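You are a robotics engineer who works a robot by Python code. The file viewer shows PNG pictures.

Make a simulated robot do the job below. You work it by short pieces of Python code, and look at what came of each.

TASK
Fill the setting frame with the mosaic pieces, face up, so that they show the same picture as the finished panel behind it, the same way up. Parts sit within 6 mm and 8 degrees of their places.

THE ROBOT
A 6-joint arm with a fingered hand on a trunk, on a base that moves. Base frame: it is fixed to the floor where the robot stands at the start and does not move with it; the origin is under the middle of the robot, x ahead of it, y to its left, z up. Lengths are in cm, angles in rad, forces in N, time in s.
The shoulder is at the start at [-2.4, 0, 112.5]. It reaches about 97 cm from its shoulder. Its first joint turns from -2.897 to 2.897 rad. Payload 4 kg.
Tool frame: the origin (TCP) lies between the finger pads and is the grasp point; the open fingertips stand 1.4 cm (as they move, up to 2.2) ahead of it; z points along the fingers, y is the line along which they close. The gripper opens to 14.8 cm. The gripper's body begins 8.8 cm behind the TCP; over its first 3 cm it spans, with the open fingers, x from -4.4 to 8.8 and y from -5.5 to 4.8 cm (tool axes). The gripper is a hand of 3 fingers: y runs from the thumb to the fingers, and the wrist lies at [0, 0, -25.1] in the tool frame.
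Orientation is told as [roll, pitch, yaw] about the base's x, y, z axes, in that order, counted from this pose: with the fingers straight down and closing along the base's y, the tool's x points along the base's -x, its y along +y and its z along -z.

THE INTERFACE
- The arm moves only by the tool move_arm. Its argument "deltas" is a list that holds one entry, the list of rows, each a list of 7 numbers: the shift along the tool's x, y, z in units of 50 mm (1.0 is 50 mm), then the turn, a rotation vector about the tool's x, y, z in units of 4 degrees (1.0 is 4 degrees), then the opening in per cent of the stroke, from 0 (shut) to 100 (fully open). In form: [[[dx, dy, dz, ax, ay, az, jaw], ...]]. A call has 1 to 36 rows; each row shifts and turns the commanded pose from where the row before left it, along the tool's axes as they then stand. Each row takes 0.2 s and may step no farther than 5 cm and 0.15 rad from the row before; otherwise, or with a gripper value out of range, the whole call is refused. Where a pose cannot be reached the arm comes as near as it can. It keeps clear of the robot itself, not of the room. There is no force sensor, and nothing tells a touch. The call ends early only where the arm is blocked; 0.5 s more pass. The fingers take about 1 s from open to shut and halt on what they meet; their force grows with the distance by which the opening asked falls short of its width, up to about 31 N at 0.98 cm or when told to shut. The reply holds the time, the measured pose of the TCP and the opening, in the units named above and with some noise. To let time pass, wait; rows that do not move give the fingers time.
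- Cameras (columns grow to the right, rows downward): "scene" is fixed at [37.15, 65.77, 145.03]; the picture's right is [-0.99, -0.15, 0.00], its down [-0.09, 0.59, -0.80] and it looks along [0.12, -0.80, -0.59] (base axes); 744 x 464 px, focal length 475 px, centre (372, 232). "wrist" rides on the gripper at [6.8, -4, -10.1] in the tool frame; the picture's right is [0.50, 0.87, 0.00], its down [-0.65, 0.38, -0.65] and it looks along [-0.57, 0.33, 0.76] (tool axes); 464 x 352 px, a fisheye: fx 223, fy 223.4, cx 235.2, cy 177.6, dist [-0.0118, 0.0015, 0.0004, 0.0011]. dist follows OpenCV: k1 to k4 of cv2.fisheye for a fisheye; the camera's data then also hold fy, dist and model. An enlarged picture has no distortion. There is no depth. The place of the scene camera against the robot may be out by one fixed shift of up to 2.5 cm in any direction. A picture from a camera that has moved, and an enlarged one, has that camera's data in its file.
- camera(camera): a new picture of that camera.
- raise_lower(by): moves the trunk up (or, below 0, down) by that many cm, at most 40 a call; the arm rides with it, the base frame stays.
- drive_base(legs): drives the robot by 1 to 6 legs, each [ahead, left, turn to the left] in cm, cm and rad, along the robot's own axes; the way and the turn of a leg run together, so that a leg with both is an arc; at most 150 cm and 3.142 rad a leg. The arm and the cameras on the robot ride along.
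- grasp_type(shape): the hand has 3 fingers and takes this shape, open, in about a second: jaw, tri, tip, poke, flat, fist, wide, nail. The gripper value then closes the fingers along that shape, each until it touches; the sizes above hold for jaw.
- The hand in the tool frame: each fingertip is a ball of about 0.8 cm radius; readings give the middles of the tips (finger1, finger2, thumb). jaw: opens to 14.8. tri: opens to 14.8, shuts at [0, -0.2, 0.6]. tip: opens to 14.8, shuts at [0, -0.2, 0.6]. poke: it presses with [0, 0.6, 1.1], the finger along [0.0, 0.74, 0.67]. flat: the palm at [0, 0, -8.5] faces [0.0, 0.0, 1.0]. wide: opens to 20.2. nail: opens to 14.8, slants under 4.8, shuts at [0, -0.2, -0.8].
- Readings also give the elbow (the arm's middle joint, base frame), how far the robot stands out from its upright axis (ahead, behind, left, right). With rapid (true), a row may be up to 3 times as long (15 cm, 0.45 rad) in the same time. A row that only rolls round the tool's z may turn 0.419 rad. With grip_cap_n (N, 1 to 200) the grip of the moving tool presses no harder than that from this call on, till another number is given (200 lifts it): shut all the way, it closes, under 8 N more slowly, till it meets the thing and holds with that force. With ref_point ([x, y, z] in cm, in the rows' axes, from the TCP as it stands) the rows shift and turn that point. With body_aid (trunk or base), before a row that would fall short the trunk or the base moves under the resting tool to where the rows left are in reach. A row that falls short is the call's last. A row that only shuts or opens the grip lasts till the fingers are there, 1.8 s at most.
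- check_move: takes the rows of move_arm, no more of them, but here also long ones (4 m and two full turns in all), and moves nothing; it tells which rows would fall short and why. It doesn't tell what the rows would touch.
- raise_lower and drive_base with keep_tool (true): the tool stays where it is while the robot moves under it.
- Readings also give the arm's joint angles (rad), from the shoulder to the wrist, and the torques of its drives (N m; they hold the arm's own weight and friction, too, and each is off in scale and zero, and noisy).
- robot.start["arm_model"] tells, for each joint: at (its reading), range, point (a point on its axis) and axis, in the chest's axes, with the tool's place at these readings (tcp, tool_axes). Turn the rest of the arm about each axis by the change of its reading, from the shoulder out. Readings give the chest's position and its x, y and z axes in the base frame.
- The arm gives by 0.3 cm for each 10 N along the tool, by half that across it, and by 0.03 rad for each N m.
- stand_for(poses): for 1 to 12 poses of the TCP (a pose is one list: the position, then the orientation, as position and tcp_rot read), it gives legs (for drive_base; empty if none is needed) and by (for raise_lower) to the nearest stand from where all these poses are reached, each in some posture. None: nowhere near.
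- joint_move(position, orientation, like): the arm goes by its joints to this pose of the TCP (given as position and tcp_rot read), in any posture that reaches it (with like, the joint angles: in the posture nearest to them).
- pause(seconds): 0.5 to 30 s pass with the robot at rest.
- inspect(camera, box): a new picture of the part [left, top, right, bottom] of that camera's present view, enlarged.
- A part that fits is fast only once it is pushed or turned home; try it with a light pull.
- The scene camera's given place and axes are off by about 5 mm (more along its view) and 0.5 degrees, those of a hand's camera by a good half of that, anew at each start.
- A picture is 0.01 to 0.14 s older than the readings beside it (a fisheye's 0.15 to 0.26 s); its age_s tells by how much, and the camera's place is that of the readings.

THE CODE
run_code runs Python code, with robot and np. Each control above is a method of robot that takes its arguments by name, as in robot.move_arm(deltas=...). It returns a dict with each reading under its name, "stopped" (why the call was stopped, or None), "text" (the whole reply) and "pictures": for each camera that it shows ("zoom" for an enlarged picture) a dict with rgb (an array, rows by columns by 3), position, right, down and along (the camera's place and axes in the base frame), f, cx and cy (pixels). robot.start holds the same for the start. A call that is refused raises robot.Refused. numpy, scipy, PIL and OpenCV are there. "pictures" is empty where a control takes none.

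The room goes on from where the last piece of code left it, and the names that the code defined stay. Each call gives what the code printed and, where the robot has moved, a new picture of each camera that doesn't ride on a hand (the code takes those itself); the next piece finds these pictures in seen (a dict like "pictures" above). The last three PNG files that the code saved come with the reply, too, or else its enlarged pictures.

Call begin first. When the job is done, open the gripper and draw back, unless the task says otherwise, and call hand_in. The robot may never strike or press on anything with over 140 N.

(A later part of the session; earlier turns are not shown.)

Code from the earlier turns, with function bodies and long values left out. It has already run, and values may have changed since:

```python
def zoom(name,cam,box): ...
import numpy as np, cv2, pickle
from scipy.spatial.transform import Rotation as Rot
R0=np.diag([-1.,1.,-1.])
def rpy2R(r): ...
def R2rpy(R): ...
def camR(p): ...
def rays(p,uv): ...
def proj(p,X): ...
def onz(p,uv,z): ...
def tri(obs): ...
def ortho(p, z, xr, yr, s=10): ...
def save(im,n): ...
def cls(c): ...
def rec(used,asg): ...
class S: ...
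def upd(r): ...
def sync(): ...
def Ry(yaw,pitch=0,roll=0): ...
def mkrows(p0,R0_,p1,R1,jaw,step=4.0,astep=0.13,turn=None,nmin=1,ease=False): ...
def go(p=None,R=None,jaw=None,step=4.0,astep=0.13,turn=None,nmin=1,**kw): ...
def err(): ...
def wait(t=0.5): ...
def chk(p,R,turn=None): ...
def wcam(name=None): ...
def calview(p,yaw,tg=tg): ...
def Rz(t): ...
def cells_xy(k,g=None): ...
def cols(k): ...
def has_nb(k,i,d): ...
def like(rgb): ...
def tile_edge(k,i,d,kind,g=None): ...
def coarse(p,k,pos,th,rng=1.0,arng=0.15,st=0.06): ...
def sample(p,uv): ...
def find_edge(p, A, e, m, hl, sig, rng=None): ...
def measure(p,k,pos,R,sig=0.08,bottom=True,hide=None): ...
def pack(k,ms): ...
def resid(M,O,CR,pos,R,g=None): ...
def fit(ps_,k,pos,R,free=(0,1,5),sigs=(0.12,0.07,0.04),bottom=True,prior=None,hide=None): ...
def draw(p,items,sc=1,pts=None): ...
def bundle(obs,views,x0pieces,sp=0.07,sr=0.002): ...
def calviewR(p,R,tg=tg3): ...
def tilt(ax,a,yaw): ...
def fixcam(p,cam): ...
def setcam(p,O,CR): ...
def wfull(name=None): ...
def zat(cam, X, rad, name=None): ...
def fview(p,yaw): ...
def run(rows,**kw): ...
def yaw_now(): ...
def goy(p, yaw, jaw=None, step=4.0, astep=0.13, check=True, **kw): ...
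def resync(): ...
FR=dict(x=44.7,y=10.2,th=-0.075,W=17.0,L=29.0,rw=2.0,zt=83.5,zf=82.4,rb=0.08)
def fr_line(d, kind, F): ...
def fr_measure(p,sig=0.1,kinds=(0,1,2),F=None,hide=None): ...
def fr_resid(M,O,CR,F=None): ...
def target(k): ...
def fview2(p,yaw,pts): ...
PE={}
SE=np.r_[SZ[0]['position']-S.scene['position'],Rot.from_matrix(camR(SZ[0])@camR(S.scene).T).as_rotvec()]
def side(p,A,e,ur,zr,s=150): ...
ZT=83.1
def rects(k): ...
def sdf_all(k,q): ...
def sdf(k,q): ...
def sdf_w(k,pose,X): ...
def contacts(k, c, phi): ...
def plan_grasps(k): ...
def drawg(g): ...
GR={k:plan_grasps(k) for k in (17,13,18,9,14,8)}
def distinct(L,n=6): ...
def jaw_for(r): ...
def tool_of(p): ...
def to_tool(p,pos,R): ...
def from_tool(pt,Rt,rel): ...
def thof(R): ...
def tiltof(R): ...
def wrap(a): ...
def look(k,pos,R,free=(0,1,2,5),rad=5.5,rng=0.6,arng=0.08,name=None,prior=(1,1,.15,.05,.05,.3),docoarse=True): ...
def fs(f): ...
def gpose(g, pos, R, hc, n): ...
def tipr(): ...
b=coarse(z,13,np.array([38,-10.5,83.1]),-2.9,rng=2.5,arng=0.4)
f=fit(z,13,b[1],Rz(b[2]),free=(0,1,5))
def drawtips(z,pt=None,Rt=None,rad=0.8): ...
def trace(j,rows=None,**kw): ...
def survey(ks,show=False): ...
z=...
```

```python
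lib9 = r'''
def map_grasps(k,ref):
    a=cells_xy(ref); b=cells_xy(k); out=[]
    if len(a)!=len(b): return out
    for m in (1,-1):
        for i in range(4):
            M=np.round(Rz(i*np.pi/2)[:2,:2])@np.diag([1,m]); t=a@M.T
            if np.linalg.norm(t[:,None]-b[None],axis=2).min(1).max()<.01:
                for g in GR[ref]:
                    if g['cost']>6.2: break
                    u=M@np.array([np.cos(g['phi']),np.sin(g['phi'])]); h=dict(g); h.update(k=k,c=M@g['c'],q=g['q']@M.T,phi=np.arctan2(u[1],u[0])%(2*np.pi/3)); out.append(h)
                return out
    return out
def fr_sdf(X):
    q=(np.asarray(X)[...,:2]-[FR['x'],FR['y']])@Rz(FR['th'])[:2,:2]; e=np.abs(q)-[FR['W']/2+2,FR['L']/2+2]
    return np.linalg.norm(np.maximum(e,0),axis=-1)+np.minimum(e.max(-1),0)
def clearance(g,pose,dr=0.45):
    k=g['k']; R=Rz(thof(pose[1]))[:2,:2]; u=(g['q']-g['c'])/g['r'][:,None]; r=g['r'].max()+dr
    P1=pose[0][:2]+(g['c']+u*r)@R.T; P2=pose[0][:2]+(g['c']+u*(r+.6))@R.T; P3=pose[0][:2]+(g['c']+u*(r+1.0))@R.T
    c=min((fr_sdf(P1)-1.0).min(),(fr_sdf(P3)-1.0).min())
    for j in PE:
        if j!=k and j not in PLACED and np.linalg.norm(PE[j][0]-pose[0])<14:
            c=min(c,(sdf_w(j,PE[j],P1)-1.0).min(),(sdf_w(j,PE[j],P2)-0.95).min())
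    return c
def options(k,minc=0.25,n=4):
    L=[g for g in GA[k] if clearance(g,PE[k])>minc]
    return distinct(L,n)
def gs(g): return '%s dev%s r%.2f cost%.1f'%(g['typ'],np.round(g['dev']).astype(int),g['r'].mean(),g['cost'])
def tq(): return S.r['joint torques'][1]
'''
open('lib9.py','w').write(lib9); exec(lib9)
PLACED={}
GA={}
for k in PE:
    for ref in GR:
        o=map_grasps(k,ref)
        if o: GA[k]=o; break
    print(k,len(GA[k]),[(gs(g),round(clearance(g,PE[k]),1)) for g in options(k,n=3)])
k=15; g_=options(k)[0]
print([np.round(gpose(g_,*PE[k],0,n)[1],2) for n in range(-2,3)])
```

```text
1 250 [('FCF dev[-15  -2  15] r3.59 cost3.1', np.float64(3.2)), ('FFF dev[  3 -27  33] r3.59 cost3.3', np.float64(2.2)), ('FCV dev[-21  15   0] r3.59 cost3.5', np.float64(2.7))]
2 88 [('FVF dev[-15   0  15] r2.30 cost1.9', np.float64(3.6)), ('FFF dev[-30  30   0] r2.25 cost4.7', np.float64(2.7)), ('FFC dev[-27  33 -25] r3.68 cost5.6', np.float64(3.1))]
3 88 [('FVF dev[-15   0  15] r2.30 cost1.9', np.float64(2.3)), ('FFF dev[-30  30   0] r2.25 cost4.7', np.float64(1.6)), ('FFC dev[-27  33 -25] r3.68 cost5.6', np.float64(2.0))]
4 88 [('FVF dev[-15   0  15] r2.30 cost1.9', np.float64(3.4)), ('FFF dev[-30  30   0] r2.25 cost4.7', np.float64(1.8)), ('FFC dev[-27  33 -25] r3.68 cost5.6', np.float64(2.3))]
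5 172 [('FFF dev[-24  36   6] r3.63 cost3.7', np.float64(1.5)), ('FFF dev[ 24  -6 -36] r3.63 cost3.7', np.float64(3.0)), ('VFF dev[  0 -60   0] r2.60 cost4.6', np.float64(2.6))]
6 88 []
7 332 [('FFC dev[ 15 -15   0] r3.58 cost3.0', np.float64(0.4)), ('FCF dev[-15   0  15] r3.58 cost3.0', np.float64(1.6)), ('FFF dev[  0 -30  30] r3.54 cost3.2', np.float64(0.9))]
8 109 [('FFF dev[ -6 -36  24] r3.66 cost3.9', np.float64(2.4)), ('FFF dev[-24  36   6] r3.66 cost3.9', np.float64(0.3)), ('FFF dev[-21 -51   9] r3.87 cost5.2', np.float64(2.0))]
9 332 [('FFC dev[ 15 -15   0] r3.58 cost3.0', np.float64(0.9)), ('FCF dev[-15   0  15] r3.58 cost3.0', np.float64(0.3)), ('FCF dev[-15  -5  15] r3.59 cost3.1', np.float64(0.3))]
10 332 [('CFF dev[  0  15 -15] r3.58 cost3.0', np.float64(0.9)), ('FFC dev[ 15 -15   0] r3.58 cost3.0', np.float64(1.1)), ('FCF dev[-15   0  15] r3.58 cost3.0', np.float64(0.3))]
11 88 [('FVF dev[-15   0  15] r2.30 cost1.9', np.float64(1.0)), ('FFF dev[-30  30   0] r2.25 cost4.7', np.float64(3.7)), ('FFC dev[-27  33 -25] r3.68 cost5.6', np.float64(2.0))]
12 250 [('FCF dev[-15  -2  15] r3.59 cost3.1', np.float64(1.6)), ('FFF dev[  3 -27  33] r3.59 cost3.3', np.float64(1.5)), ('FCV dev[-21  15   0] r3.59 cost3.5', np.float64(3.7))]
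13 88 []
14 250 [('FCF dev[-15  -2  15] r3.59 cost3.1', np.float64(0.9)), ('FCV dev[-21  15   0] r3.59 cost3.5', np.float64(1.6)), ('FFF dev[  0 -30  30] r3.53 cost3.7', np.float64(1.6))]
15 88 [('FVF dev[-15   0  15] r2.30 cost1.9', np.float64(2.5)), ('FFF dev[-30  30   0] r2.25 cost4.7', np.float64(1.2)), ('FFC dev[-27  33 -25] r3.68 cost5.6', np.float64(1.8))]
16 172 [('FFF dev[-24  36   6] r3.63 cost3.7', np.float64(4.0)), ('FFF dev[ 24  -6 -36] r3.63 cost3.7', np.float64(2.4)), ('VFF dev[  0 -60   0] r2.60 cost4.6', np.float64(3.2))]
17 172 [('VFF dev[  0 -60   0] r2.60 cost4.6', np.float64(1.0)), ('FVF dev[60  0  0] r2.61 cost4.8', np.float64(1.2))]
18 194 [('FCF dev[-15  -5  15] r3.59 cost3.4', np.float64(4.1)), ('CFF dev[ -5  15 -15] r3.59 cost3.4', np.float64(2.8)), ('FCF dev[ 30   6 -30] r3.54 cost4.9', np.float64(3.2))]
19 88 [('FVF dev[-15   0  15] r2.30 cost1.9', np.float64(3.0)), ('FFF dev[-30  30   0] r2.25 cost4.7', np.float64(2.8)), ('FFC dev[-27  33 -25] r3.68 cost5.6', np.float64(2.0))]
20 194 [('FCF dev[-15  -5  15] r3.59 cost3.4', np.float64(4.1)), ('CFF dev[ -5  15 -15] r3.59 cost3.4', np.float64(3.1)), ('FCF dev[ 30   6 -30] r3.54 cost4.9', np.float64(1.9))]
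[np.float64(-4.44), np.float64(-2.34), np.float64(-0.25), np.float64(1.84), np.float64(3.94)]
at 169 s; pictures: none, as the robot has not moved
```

```python
lib10 = r'''
def cmdpose(f):
    # the piece's pose in command space, from its pose relative to the tool
    pt,Rt=tool_of(f['p']); dth=thof(S.cR@Rt.T)
    return S.cp+Rz(dth)@(f['pos']-pt),Rz(dth)@f['R']
def approach(k,g,n,hc=0.1,dr=0.45,zhi=91):
    p,yw=gpose(g,*PE[k],hc,n); j=jaw_for(g['r'].max()+dr)
    if S.cp[2]<zhi-.1: goy(np.r_[S.cp[:2],zhi],None,step=2,check=False)
    goy(np.r_[p[:2],zhi],yw,jaw=j,step=3.5)
    go(np.r_[p[:2],p[2]+2.6],step=1.2); wait(.5)
    f=look(k,*PE[k],rng=1.0,arng=.12); print(' hover',fs(f),'moved',np.round(f['pos']-PE[k][0],2))
    assert f['nin']>=12 and f['nin']>.7*f['n']
    pos,R=cmdpose(f); p,y2=gpose(g,pos,R,hc,0); yw=yw+((y2-yw+np.pi/3)%(2*np.pi/3)-np.pi/3)
    goy(np.r_[p[:2],p[2]+1.6],yw,step=1,check=False); t0=tq()
    go(p,step=0.55); wait(.5)
    f=look(k,f['pos'],f['R'],docoarse=False); pos,R=cmdpose(f); p2,y2=gpose(g,pos,R,hc,0); dy=((y2-yw+np.pi/3)%(2*np.pi/3)-np.pi/3)
    print(' down',fs(f),'off',np.round(p2-p,2),round(dy,3),'dtq',round(tq()-t0,2))
    if np.abs(p2-p).max()>0.06 and np.abs(p2-p).max()<.4:
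        goy(p2,yw+dy,check=False); wait(.5); f=look(k,f['pos'],f['R'],docoarse=False); pos,R=cmdpose(f); p3,_=gpose(g,pos,R,hc,0); print(' corr off',np.round(p3-p2,2))
    S.f=f; S.k=k; S.g=g; return f
def rels(f):
    a,R=f['rel']; return 'rel %s yaw %.3f tilt %s'%(np.round(a,2),thof(R0@R),np.round(np.degrees((R0@R)[:2,2]),1))
def held(name=None,docoarse=True,rng=.4,arng=.06):
    pos,R=from_tool(S.cp,S.cR,S.rel)
    f=look(S.k,pos,R,free=range(6),prior=(1,1,.2,.03,.03,.3),name=name,rng=rng,arng=arng,docoarse=docoarse); S.rel=f['rel']; S.f=f
    return f
'''
open('lib10.py','w').write(lib10); exec(lib10)
f=approach(15,g_,-1,hc=0.15); save(f['im'],'a'); print(rels(f)); S.rel=f['rel']
zat('scene',S.cp,6,'b')
```

```text
hover k15 pos [ 39.75 -33.82  83.07] th -1.033 tilt 0.0 n 21/21 med 0.005 moved [-0.09 -0.09 -0.02]
 down k15 pos [ 39.8  -33.81  82.98] th -1.033 tilt 0.0 n 29/29 med 0.005 off [ 0.01 -0.18 -0.08] 0.002 dtq -0.46
 corr off [0.08 0.02 0.01]
rel [-1.46 -0.06  0.74] yaw 1.311 tilt [0.1 0.3]
at 177 s; pictures: scene, a.png, b.png
```

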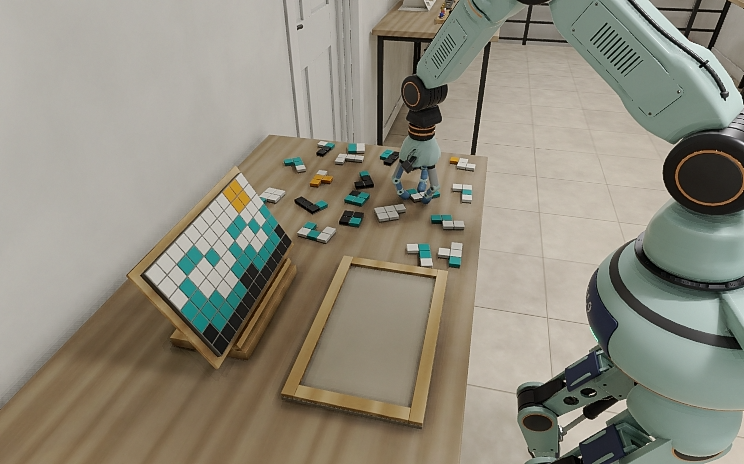

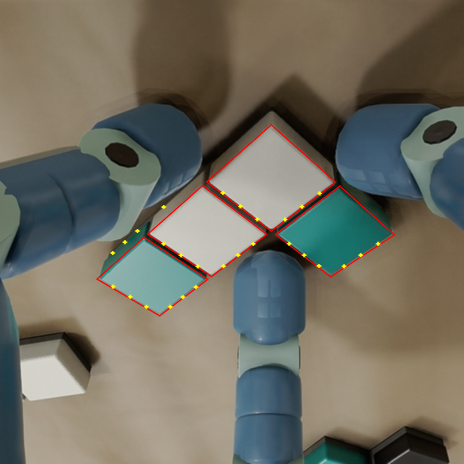

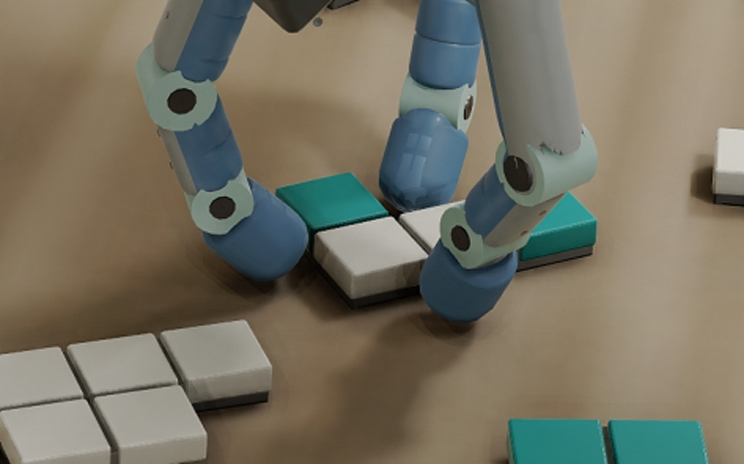

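```python
zg=S.cp.copy()
go(jaw=0,grip_cap_n=5); print(S.w,tipr(),S.r['clock']); wait(.7); print(S.w,tipr(),tq())
f=held(); print(fs(f),rels(f),f['sd'].round(3)); im1=f['im']
go(S.cp+[0,0,2],step=0.7); wait(.5); print(S.w,tipr())
f=held(); print(fs(f),rels(f)); im2=f['im']
wait(3); f=held(); print(fs(f),rels(f),S.w,tipr())
save(np.hstack([im1,im2]),'a'); z=zat('scene',S.cp,6,'b')
```

```text
2.7 (array([2.2 , 2.12, 2.1 ]), array([0.55, 0.54, 0.6 ])) 177.8
2.71 (array([2.2 , 2.12, 2.1 ]), array([0.55, 0.54, 0.6 ])) -20.95
k15 pos [ 39.76 -33.85  82.99] th -1.043 tilt 0.4 n 23/27 med 0.004 rel [-1.51 -0.04  0.76] yaw 1.301 tilt [0.2 0.7] [0.016 0.044 0.05  0.009 0.007 0.006]
0.0 (array([0.83, 0.81, 0.71]), array([0.7 , 0.82, 0.66]))
k15 pos [ 39.34 -33.21  85.11] th -1.038 tilt 0.7 n 4/4 med 0.008 rel [-1.28 -0.74  0.74] yaw 1.307 tilt [0.3 1. ]
k15 pos [ 39.25 -33.19  85.14] th -1.063 tilt 1.1 n 4/5 med 0.003 rel [-1.32 -0.81  0.7 ] yaw 1.282 tilt [0.3 1.3] 0.0 (array([0.73, 0.67, 0.57]), array([0.69, 0.69, 0.71]))
at 183 s; pictures: scene, a.png, b.png
```

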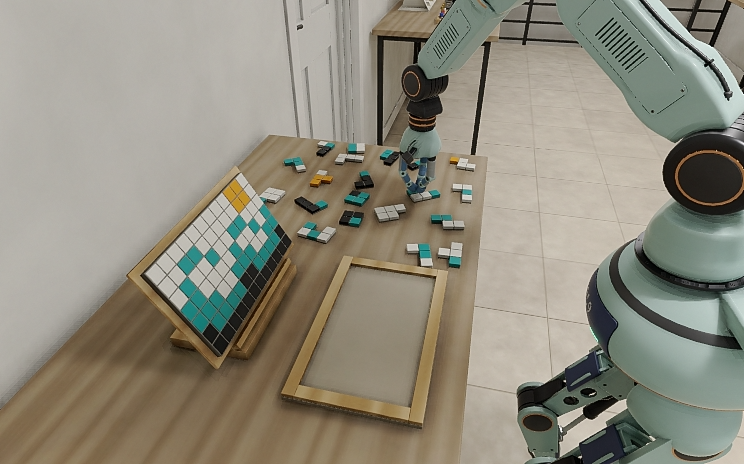

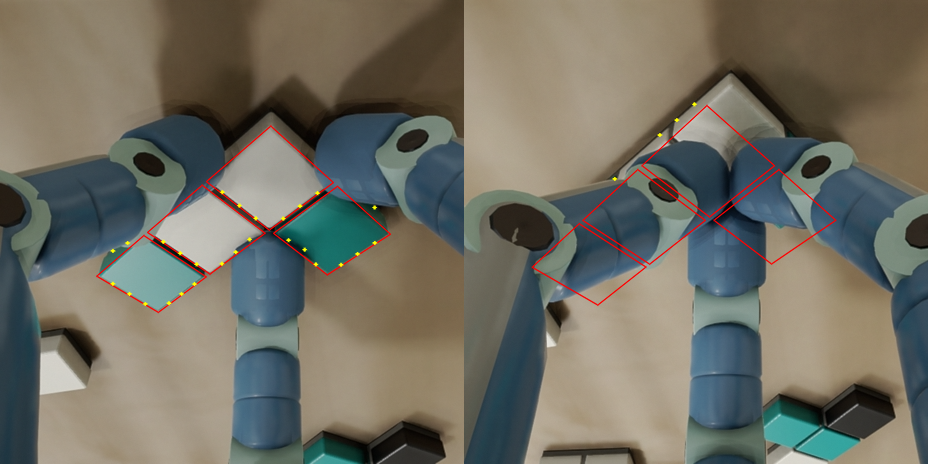

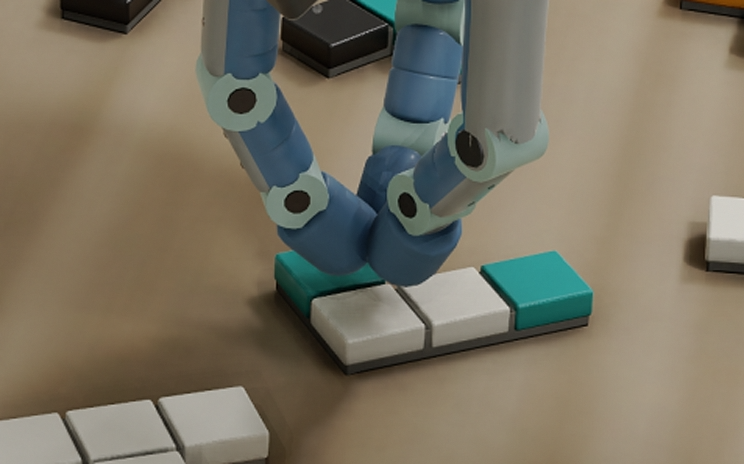

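```python
go(S.cp+[0,0,6],step=1.5)
f=fit(zat('scene',PE[15][0],6),15,*PE[15]); print(fs(f)); PE[15]=(f['pos'],f['R'])
goy((38,5,104),-1.57,jaw=jaw_for(2.3),step=3)
Pt=np.array([38,20,115.]); los=Pt-(S.scene['position']+SE[:3]); los/=np.linalg.norm(los)
zt=np.array([0,0,-1.])-los*(-los[2]); zt/=np.linalg.norm(zt)
Rside=Rot.align_vectors([zt],[[0,0,-1.]])[0].as_matrix()@Ry(-1.5708)
print(chk(Pt,Rside)); go(Pt,Rside,step=3)
def profile(tag):
    wait(1); z=zat('scene',S.cp+S.cR@np.array([0,-2.5,0]),3.5)
    s_=70; ys=np.arange(-7,0.5,1/s_); zs=np.arange(-3.5,2.2,1/s_)
    X=S.cp+ys[None,:,None]*S.cR[:,1]+zs[:,None,None]*S.cR[:,2]; uv=proj(z,X).astype(np.float32)
    im=cv2.remap(z['rgb'],uv[...,0],uv[...,1],cv2.INTER_CUBIC); t=S.tips[2]
    cv2.circle(im,(int((t[1]+7)*s_),int((t[2]+3.5)*s_)),int(.8*s_),(255,0,0),1,cv2.LINE_AA)
    for zz in np.arange(-3,2.1,.5): cv2.line(im,(500,int((zz+3.5)*s_)),(525,int((zz+3.5)*s_)),(255,255,0),1); cv2.putText(im,'%.1f'%zz,(468,int((zz+3.5)*s_)),0,.4,(255,255,0),1)
    cv2.putText(im,tag+str(tipr()),(5,15),0,.45,(255,255,0),1); return im
ims=[profile('jaw')]
go(jaw=jaw_for(3.6)); ims.append(profile('jaw'))
go(jaw=jaw_for(4.8)); ims.append(profile('jaw'))
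upd(robot.grasp_type(shape='nail')); go(jaw=jaw_for(3.6)); ims.append(profile('nail'))
go(jaw=jaw_for(3.1)); ims.append(profile('nail'))
go(jaw=jaw_for(2.3)); ims.append(profile('nail'))
save(np.vstack([np.hstack(ims[:3]),np.hstack(ims[3:])]),'a')
```

```text
k15 pos [ 39.8  -33.7   83.09] th -1.067 tilt 0.0 n 35/35 med 0.005
every row is in reach
fingertips at the last pose, as now bent (base frame): [[39.1, 22.0, 115.4], [39.0, 18.6, 113.3], [35.6, 20.3, 114.4]]
at 203 s; pictures: scene, a.png
```

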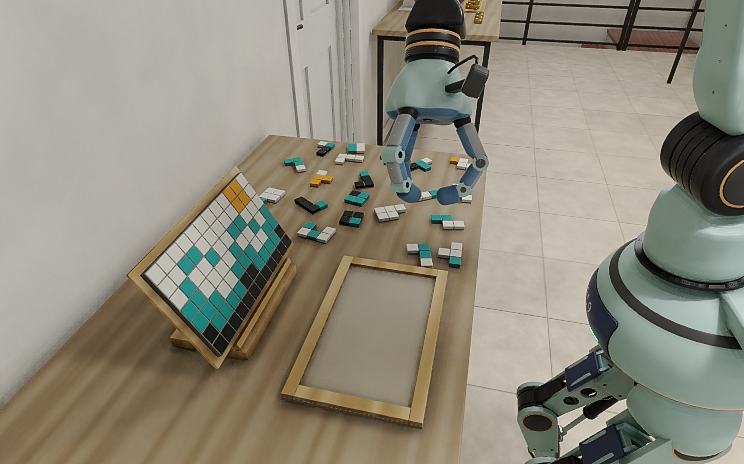

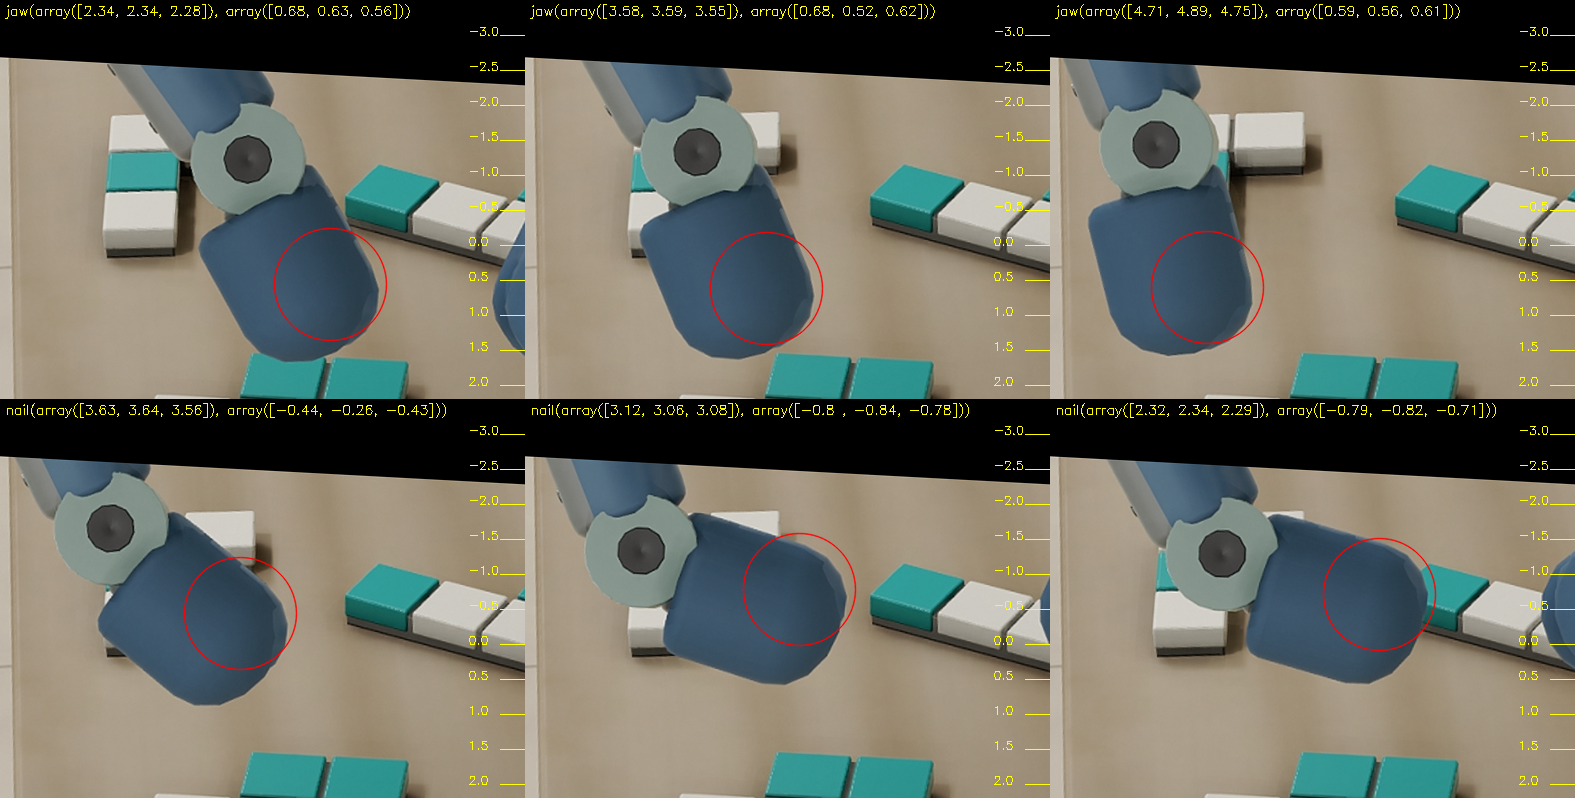

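```python
upd(robot.grasp_type(shape='jaw')); S.jaw=40
go((38,5,104),Ry(-1.57),step=3); goy((39,-25,96),-2.0,step=3)
f=approach(15,g_,-1,hc=-0.05); print(rels(f),tq()); S.rel=f['rel']
zg=S.cp.copy()
go(jaw=0,grip_cap_n=12); wait(.5); print(S.w,tipr(),tq())
f=held(docoarse=False); print(fs(f),rels(f)); ims=[f['im']]
for dz in (0.3,0.5,1.0):
    go(S.cp+[0,0,dz],step=0.3); wait(.5); print(S.w,tipr(),tq())
    if S.w<1.5: break
    f=held(docoarse=False); print(fs(f),rels(f)); ims.append(f['im'])
save(np.hstack(ims),'a'); z=zat('scene',S.cp,6,'b')
```

```text
hover k15 pos [ 39.76 -33.68  83.16] th -1.065 tilt 0.0 n 23/23 med 0.005 moved [-0.04  0.02  0.07]
 down k15 pos [ 39.68 -33.76  83.14] th -1.065 tilt 0.0 n 29/29 med 0.005 off [-0.03  0.    0.01] 0.003 dtq 0.2
rel [-1.55 -0.12  0.55] yaw 1.313 tilt [0.3 0.2] -21.52
2.76 (array([2.  , 1.99, 2.13]), array([0.47, 0.58, 0.5 ])) -21.53
k15 pos [ 39.7  -33.71  83.25] th -1.052 tilt 1.1 n 22/26 med 0.005 rel [-1.49 -0.13  0.46] yaw 1.325 tilt [1.4 0.1]
2.76 (array([2.  , 1.99, 2.13]), array([0.47, 0.58, 0.5 ])) -21.26
k15 pos [ 39.87 -33.69  83.44] th -1.054 tilt 1.1 n 24/32 med 0.008 rel [-1.5  -0.12  0.47] yaw 1.324 tilt [1.4 0.1]
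2.75 (array([2.  , 2.03, 2.08]), array([0.47, 0.61, 0.61])) -21.32
k15 pos [ 39.72 -33.75  83.88] th -1.062 tilt 1.2 n 23/26 med 0.004 rel [-1.52 -0.15  0.47] yaw 1.316 tilt [ 1.3 -0.3]
2.75 (array([2.  , 2.03, 2.08]), array([0.47, 0.61, 0.61])) -21.1
k15 pos [ 39.81 -33.81  84.91] th -1.065 tilt 1.1 n 23/26 med 0.004 rel [-1.51 -0.16  0.46] yaw 1.314 tilt [ 1.2 -0.2]
at 219 s; pictures: scene, a.png, b.png
```

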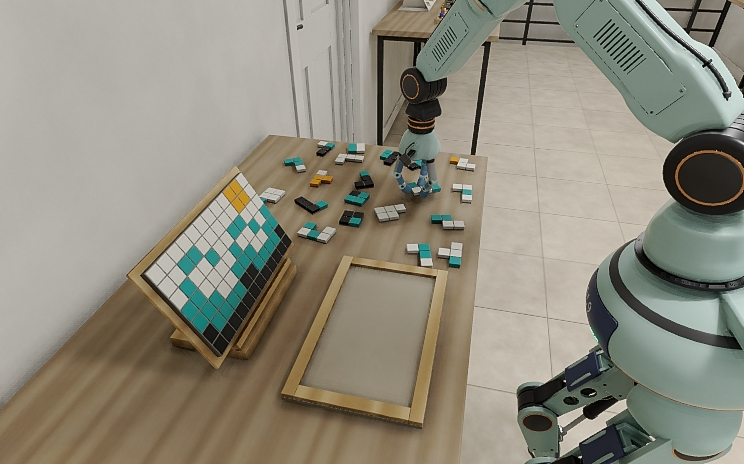

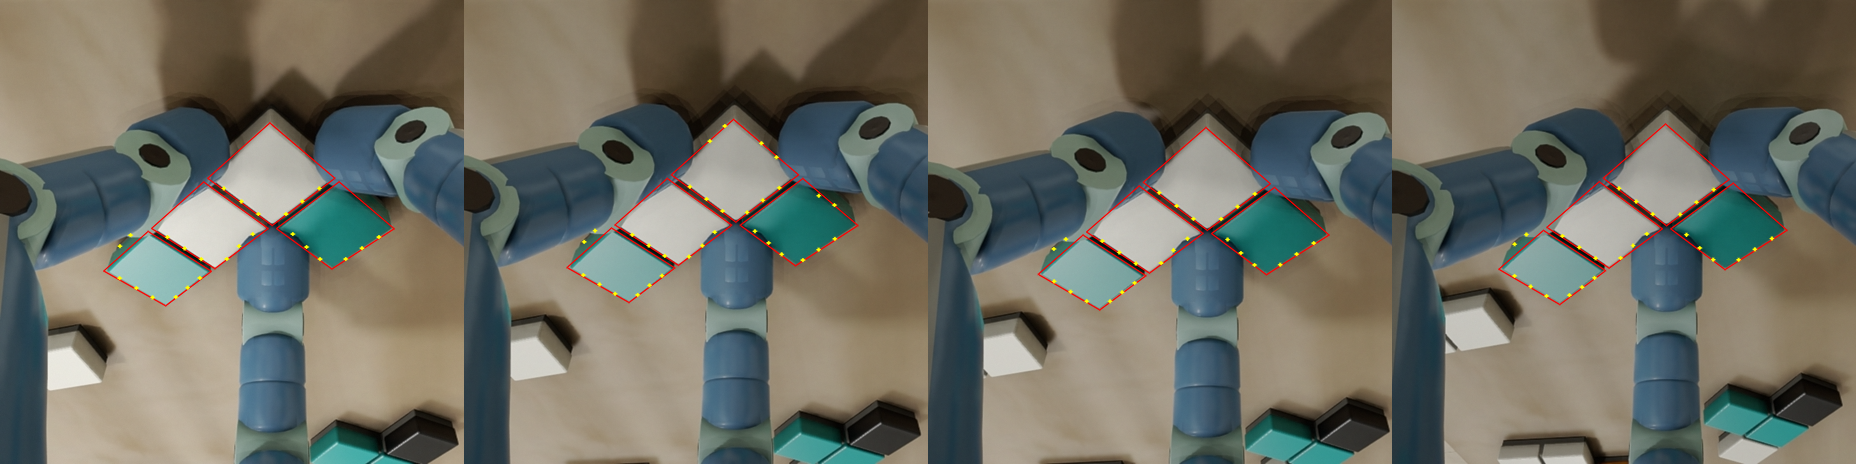

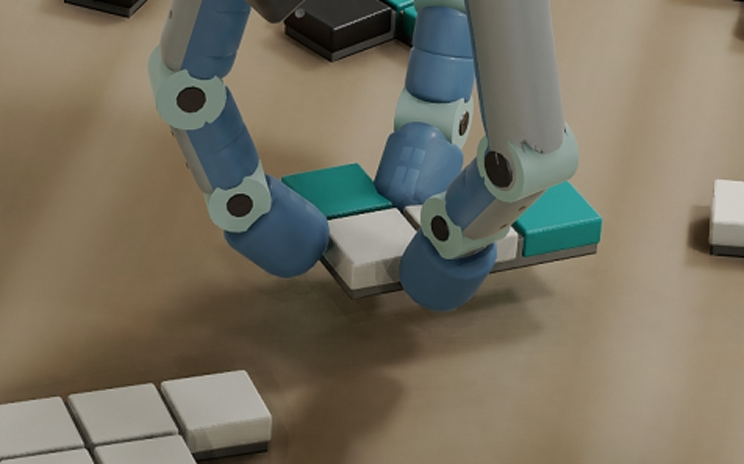

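```python
def reltest(gap,dr=0.5):
    go(zg+[0,0,gap],step=0.5); wait(.5); f=held(docoarse=False); a=f['rel']; print(' before',fs(f),rels(f))
    go(jaw=jaw_for(S.g['r'].max()+dr)); wait(.5)
    f2=look(S.k,np.r_[f['pos'][:2],f['pos'][2]-gap],Rz(f['th']),prior=(1,1,.1,.05,.05,.3)); print(' after',fs(f2),'shift',np.round(f2['pos']-f['pos'],2),round(f2['th']-f['th'],3))
    PE[S.k]=(np.r_[f2['pos'][:2],ZT],f2['R'])
def griptest(k,g,n,hc,cap):
    global zg
    f=approach(k,g,n,hc=hc,zhi=86.5); print(rels(f),tq()); S.rel=f['rel']; zg=S.cp.copy()
    go(jaw=0,grip_cap_n=cap); wait(.5); print(S.w,tipr(),tq())
    if S.w<1.5: print('lost on closing'); return False
    f=held(docoarse=False); print(fs(f),rels(f))
    for dz in (0.3,0.5):
        go(S.cp+[0,0,dz],step=0.3); wait(1); print(S.w,tipr(),tq())
        if S.w<1.5: print('lost'); return False
        f=held(docoarse=False); print(fs(f),rels(f))
    wait(4); f=held(docoarse=False); print(S.w,fs(f),rels(f))
    return S.w>1.5
reltest(0.8)
if griptest(15,g_,-1,0.15,15):
    reltest(0.8)
    if griptest(15,g_,-1,0.3,15): reltest(0.8)
z=zat('scene',S.cp,6,'b')
```

```text
before k15 pos [ 39.74 -33.62  83.9 ] th -1.068 tilt 0.9 n 23/32 med 0.005 rel [-1.55 -0.14  0.5 ] yaw 1.311 tilt [ 1.  -0.3]
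 after k15 pos [ 39.89 -33.75  83.07] th -1.068 tilt 0.0 n 29/29 med 0.005 shift [ 0.14 -0.12 -0.83] -0.0
 hover k15 pos [ 39.91 -33.83  83.02] th -1.067 tilt 0.0 n 23/23 med 0.005 moved [ 0.02 -0.08 -0.08]
 down k15 pos [ 39.82 -33.75  83.12] th -1.069 tilt 0.0 n 28/29 med 0.005 off [-0.1   0.08 -0.1 ] 0.001 dtq -0.35
 corr off [ 0.08 -0.01  0.05]
rel [-1.47 -0.05  0.7 ] yaw 1.300 tilt [0.2 0.1] -21.14
2.77 (array([2.04, 1.98, 1.99]), array([0.53, 0.63, 0.55])) -21.43
k15 pos [ 39.83 -33.71  83.19] th -1.060 tilt 0.5 n 21/25 med 0.005 rel [-1.49 -0.09  0.65] yaw 1.308 tilt [ 0.5 -0.3]
2.58 (array([1.74, 1.74, 1.61]), array([0.38, 0.49, 0.33])) -19.58
k15 pos [ 39.81 -33.62  83.33] th -1.050 tilt 1.6 n 17/18 med 0.004 rel [-1.47 -0.24  0.87] yaw 1.319 tilt [ 0.2 -1.5]
2.48 (array([1.7 , 1.74, 1.72]), array([0.37, 0.49, 0.45])) -21.16
k15 pos [ 39.71 -33.4   83.57] th -1.044 tilt 2.9 n 15/16 med 0.006 rel [-1.43 -0.3   0.84] yaw 1.325 tilt [-1.5 -2.1]
2.48 k15 pos [ 39.7  -33.4   83.54] th -1.044 tilt 3.2 n 17/18 med 0.007 rel [-1.44 -0.29  0.86] yaw 1.325 tilt [-1.7 -2.4]
 before k15 pos [ 39.7  -33.4   83.54] th -1.044 tilt 3.2 n 17/18 med 0.007 rel [-1.44 -0.29  0.86] yaw 1.325 tilt [-1.7 -2.4]
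 after k15 pos [ 39.77 -33.59  82.89] th -1.064 tilt 0.0 n 25/32 med 0.004 shift [ 0.06 -0.18 -0.66] -0.02
 hover k15 pos [ 39.71 -33.67  83.05] th -1.065 tilt 0.0 n 22/22 med 0.005 moved [-0.06 -0.09 -0.05]
 down k15 pos [ 39.87 -33.61  83.02] th -1.069 tilt 0.0 n 29/30 med 0.005 off [ 0.04 -0.11 -0.01] 0.0 dtq -1.04
 corr off [ 0.02 -0.02 -0.02]
rel [-1.52 -0.07  0.92] yaw 1.311 tilt [0.3 0.1] -21.44
2.43 (array([1.99, 1.99, 1.83]), array([0.66, 0.44, 0.59])) -20.13
k15 pos [ 39.94 -33.57  83.11] th -1.066 tilt 0.5 n 19/20 med 0.004 rel [-1.59 -0.03  0.91] yaw 1.312 tilt [0.7 0.5]
2.25 (array([1.71, 1.84, 1.5 ]), array([0.48, 0.6 , 0.45])) -20.13
k15 pos [ 39.83 -33.6   83.11] th -1.071 tilt 1.2 n 16/18 med 0.005 rel [-1.56 -0.15  1.08] yaw 1.309 tilt [1.3 0.2]
2.36 (array([1.6 , 1.84, 1.59]), array([0.47, 0.6 , 0.41])) -21.66
k15 pos [ 39.67 -33.54  83.65] th -1.065 tilt 0.8 n 16/18 med 0.004 rel [-1.62 -0.14  1.14] yaw 1.315 tilt [ 1. -0.]
2.36 k15 pos [ 39.66 -33.55  83.65] th -1.065 tilt 0.8 n 16/18 med 0.004 rel [-1.62 -0.14  1.15] yaw 1.315 tilt [ 0.9 -0. ]
 before k15 pos [ 39.67 -33.54  83.66] th -1.067 tilt 0.8 n 16/18 med 0.005 rel [-1.61 -0.14  1.14] yaw 1.313 tilt [1. 0.]
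 after k15 pos [ 39.75 -33.68  83.06] th -1.063 tilt 0.0 n 28/29 med 0.007 shift [ 0.08 -0.14 -0.6 ] 0.004
at 256 s; pictures: scene, b.png
```

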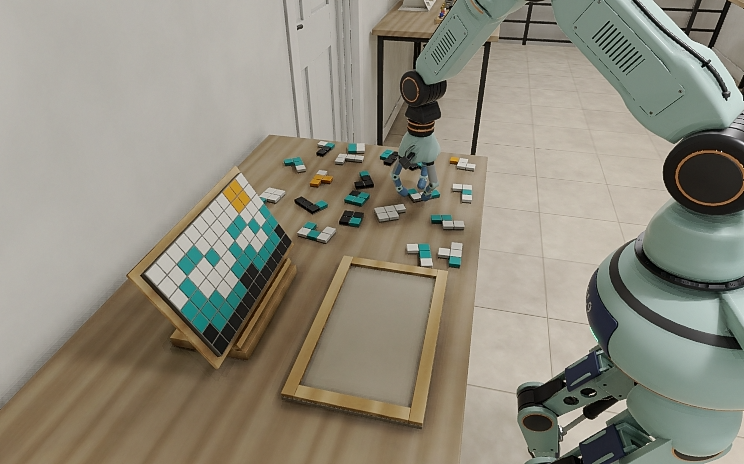

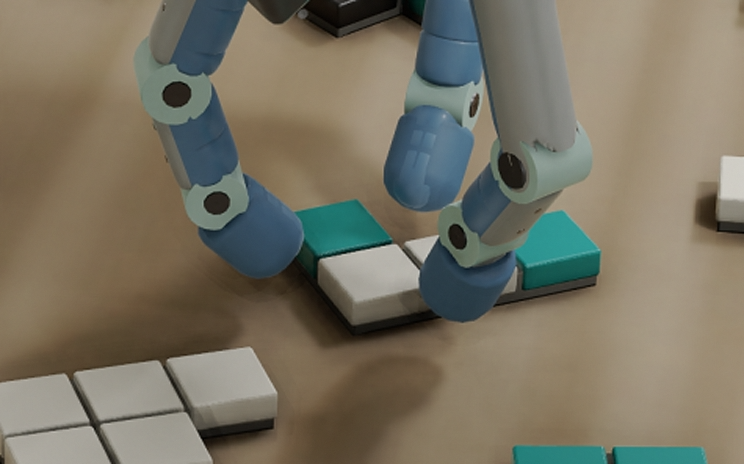

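```python
go(S.cp+[0,0,2.0],jaw=45,step=1); wait(.5)
ref=PE[15]
def truepos():
    f=look(15,*ref,docoarse=False,prior=(1,1,1,.05,.05,.3)); pt,Rt=tool_of(f['p'])
    return ref[0]-Rz(thof(ref[1])-f['th'])@(f['pos']-pt), thof(ref[1])-f['th']+R2rpy(Rt)[2]
c0=S.cp.copy(); t0,y0=truepos(); yc=R2rpy(S.cR)[2]
for d in [(0,0,0),(.05,0,0),(.05,0,0),(.05,0,0),(.05,0,0),(-.05,0,0),(-.05,0,0),(-.1,0,0),(0,.05,0),(0,.05,0),(0,.1,0),(0,-.05,0),(0,-.05,0),(0,-.1,0),(0,0,-.2),(0,0,-.2),(0,0,-.2),(0,0,.2),(0,0,.4),(0,0,-.6),(0,0,.6),(0,0,-.6),(0,0,.6)]:
    go(S.cp+d); wait(.5); t,y=truepos(); print(d,np.round(S.cp-c0,2),'err',np.round(t-t0-(S.cp-c0),3),round(y-yc,4),'read',err()[0])
```

```text
(0, 0, 0) [0. 0. 0.] err [ 0.003 -0.002 -0.005] -0.0039 read [-0.06  0.03  0.01]
(0.05, 0, 0) [0.05 0.   0.  ] err [ 0.056  0.01  -0.011] -0.0042 read [-0.02 -0.04  0.02]
(0.05, 0, 0) [0.1 0.  0. ] err [ 0.005  0.008 -0.007] -0.0043 read [-0.07 -0.04  0.03]
(0.05, 0, 0) [0.15 0.   0.  ] err [-0.046  0.008 -0.007] -0.0043 read [-0.12 -0.04  0.03]
(0.05, 0, 0) [0.2 0.  0. ] err [-0.003  0.028 -0.011] -0.0038 read [-0.13  0.14 -0.03]
(-0.05, 0, 0) [0.15 0.   0.  ] err [ 0.048  0.029 -0.01 ] -0.0038 read [-0.08  0.14 -0.02]
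(-0.05, 0, 0) [0.1 0.  0. ] err [-0.004  0.017 -0.009] -0.0036 read [-0.02  0.12  0.02]
(-0.1, 0, 0) [-0.  0.  0.] err [ 0.094  0.017 -0.012] -0.0036 read [0.08 0.12 0.01]
(0, 0.05, 0) [-0.    0.05  0.  ] err [ 0.095 -0.031 -0.009] -0.0035 read [0.08 0.07 0.01]
(0, 0.05, 0) [-0.   0.1  0. ] err [ 0.029 -0.039 -0.021] -0.0037 read [-0.14  0.04 -0.05]
(0, 0.1, 0) [-0.   0.2  0. ] err [ 0.015 -0.047 -0.015] -0.0035 read [-0.17 -0.05  0.02]
(0, -0.05, 0) [-0.    0.15  0.  ] err [ 0.081 -0.032 -0.021] -0.0039 read [ 0.05 -0.01  0.01]
(0, -0.05, 0) [-0.   0.1  0. ] err [ 0.085  0.012 -0.02 ] -0.0039 read [0.05 0.04 0.02]
(0, -0.1, 0) [-0.  0.  0.] err [ 0.008 -0.005 -0.017] -0.0042 read [-0.21 -0.11 -0.07]
(0, 0, -0.2) [-0.   0.  -0.2] err [ 0.002 -0.001 -0.024] -0.0037 read [-0.16  0.05 -0.09]
(0, 0, -0.2) [-0.   0.  -0.4] err [ 0.068 -0.052 -0.081] -0.0035 read [-0.09 -0.08 -0.07]
(0, 0, -0.2) [-0.   0.  -0.6] err [ 0.072 -0.06  -0.042] -0.0044 read [-0.02 -0.04 -0.05]
(0, 0, 0.2) [-0.   0.  -0.4] err [ 0.064 -0.054 -0.044] -0.0037 read [-0.05  0.03 -0.07]
(0, 0, 0.4) [-0.  0.  0.] err [ 0.075 -0.054 -0.006] -0.0035 read [-0.   -0.08  0.09]
(0, 0, -0.6) [-0.   0.  -0.6] err [ 0.08  -0.046 -0.014] -0.004 read [-0.04  0.05 -0.08]
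(0, 0, 0.6) [-0.  0.  0.] err [ 0.073 -0.04  -0.119] -0.0041 read [-0.1   0.05 -0.14]
(0, 0, -0.6) [-0.   0.  -0.6] err [ 0.025 -0.053 -0.062] -0.0035 read [ 0.11 -0.1  -0.03]
(0, 0, 0.6) [-0.  0.  0.] err [ 0.03  -0.048 -0.113] -0.0044 read [-0.03 -0.08 -0.21]
at 279 s; pictures: scene, 665_zoom.png, 668_zoom.png, 671_zoom.png
```

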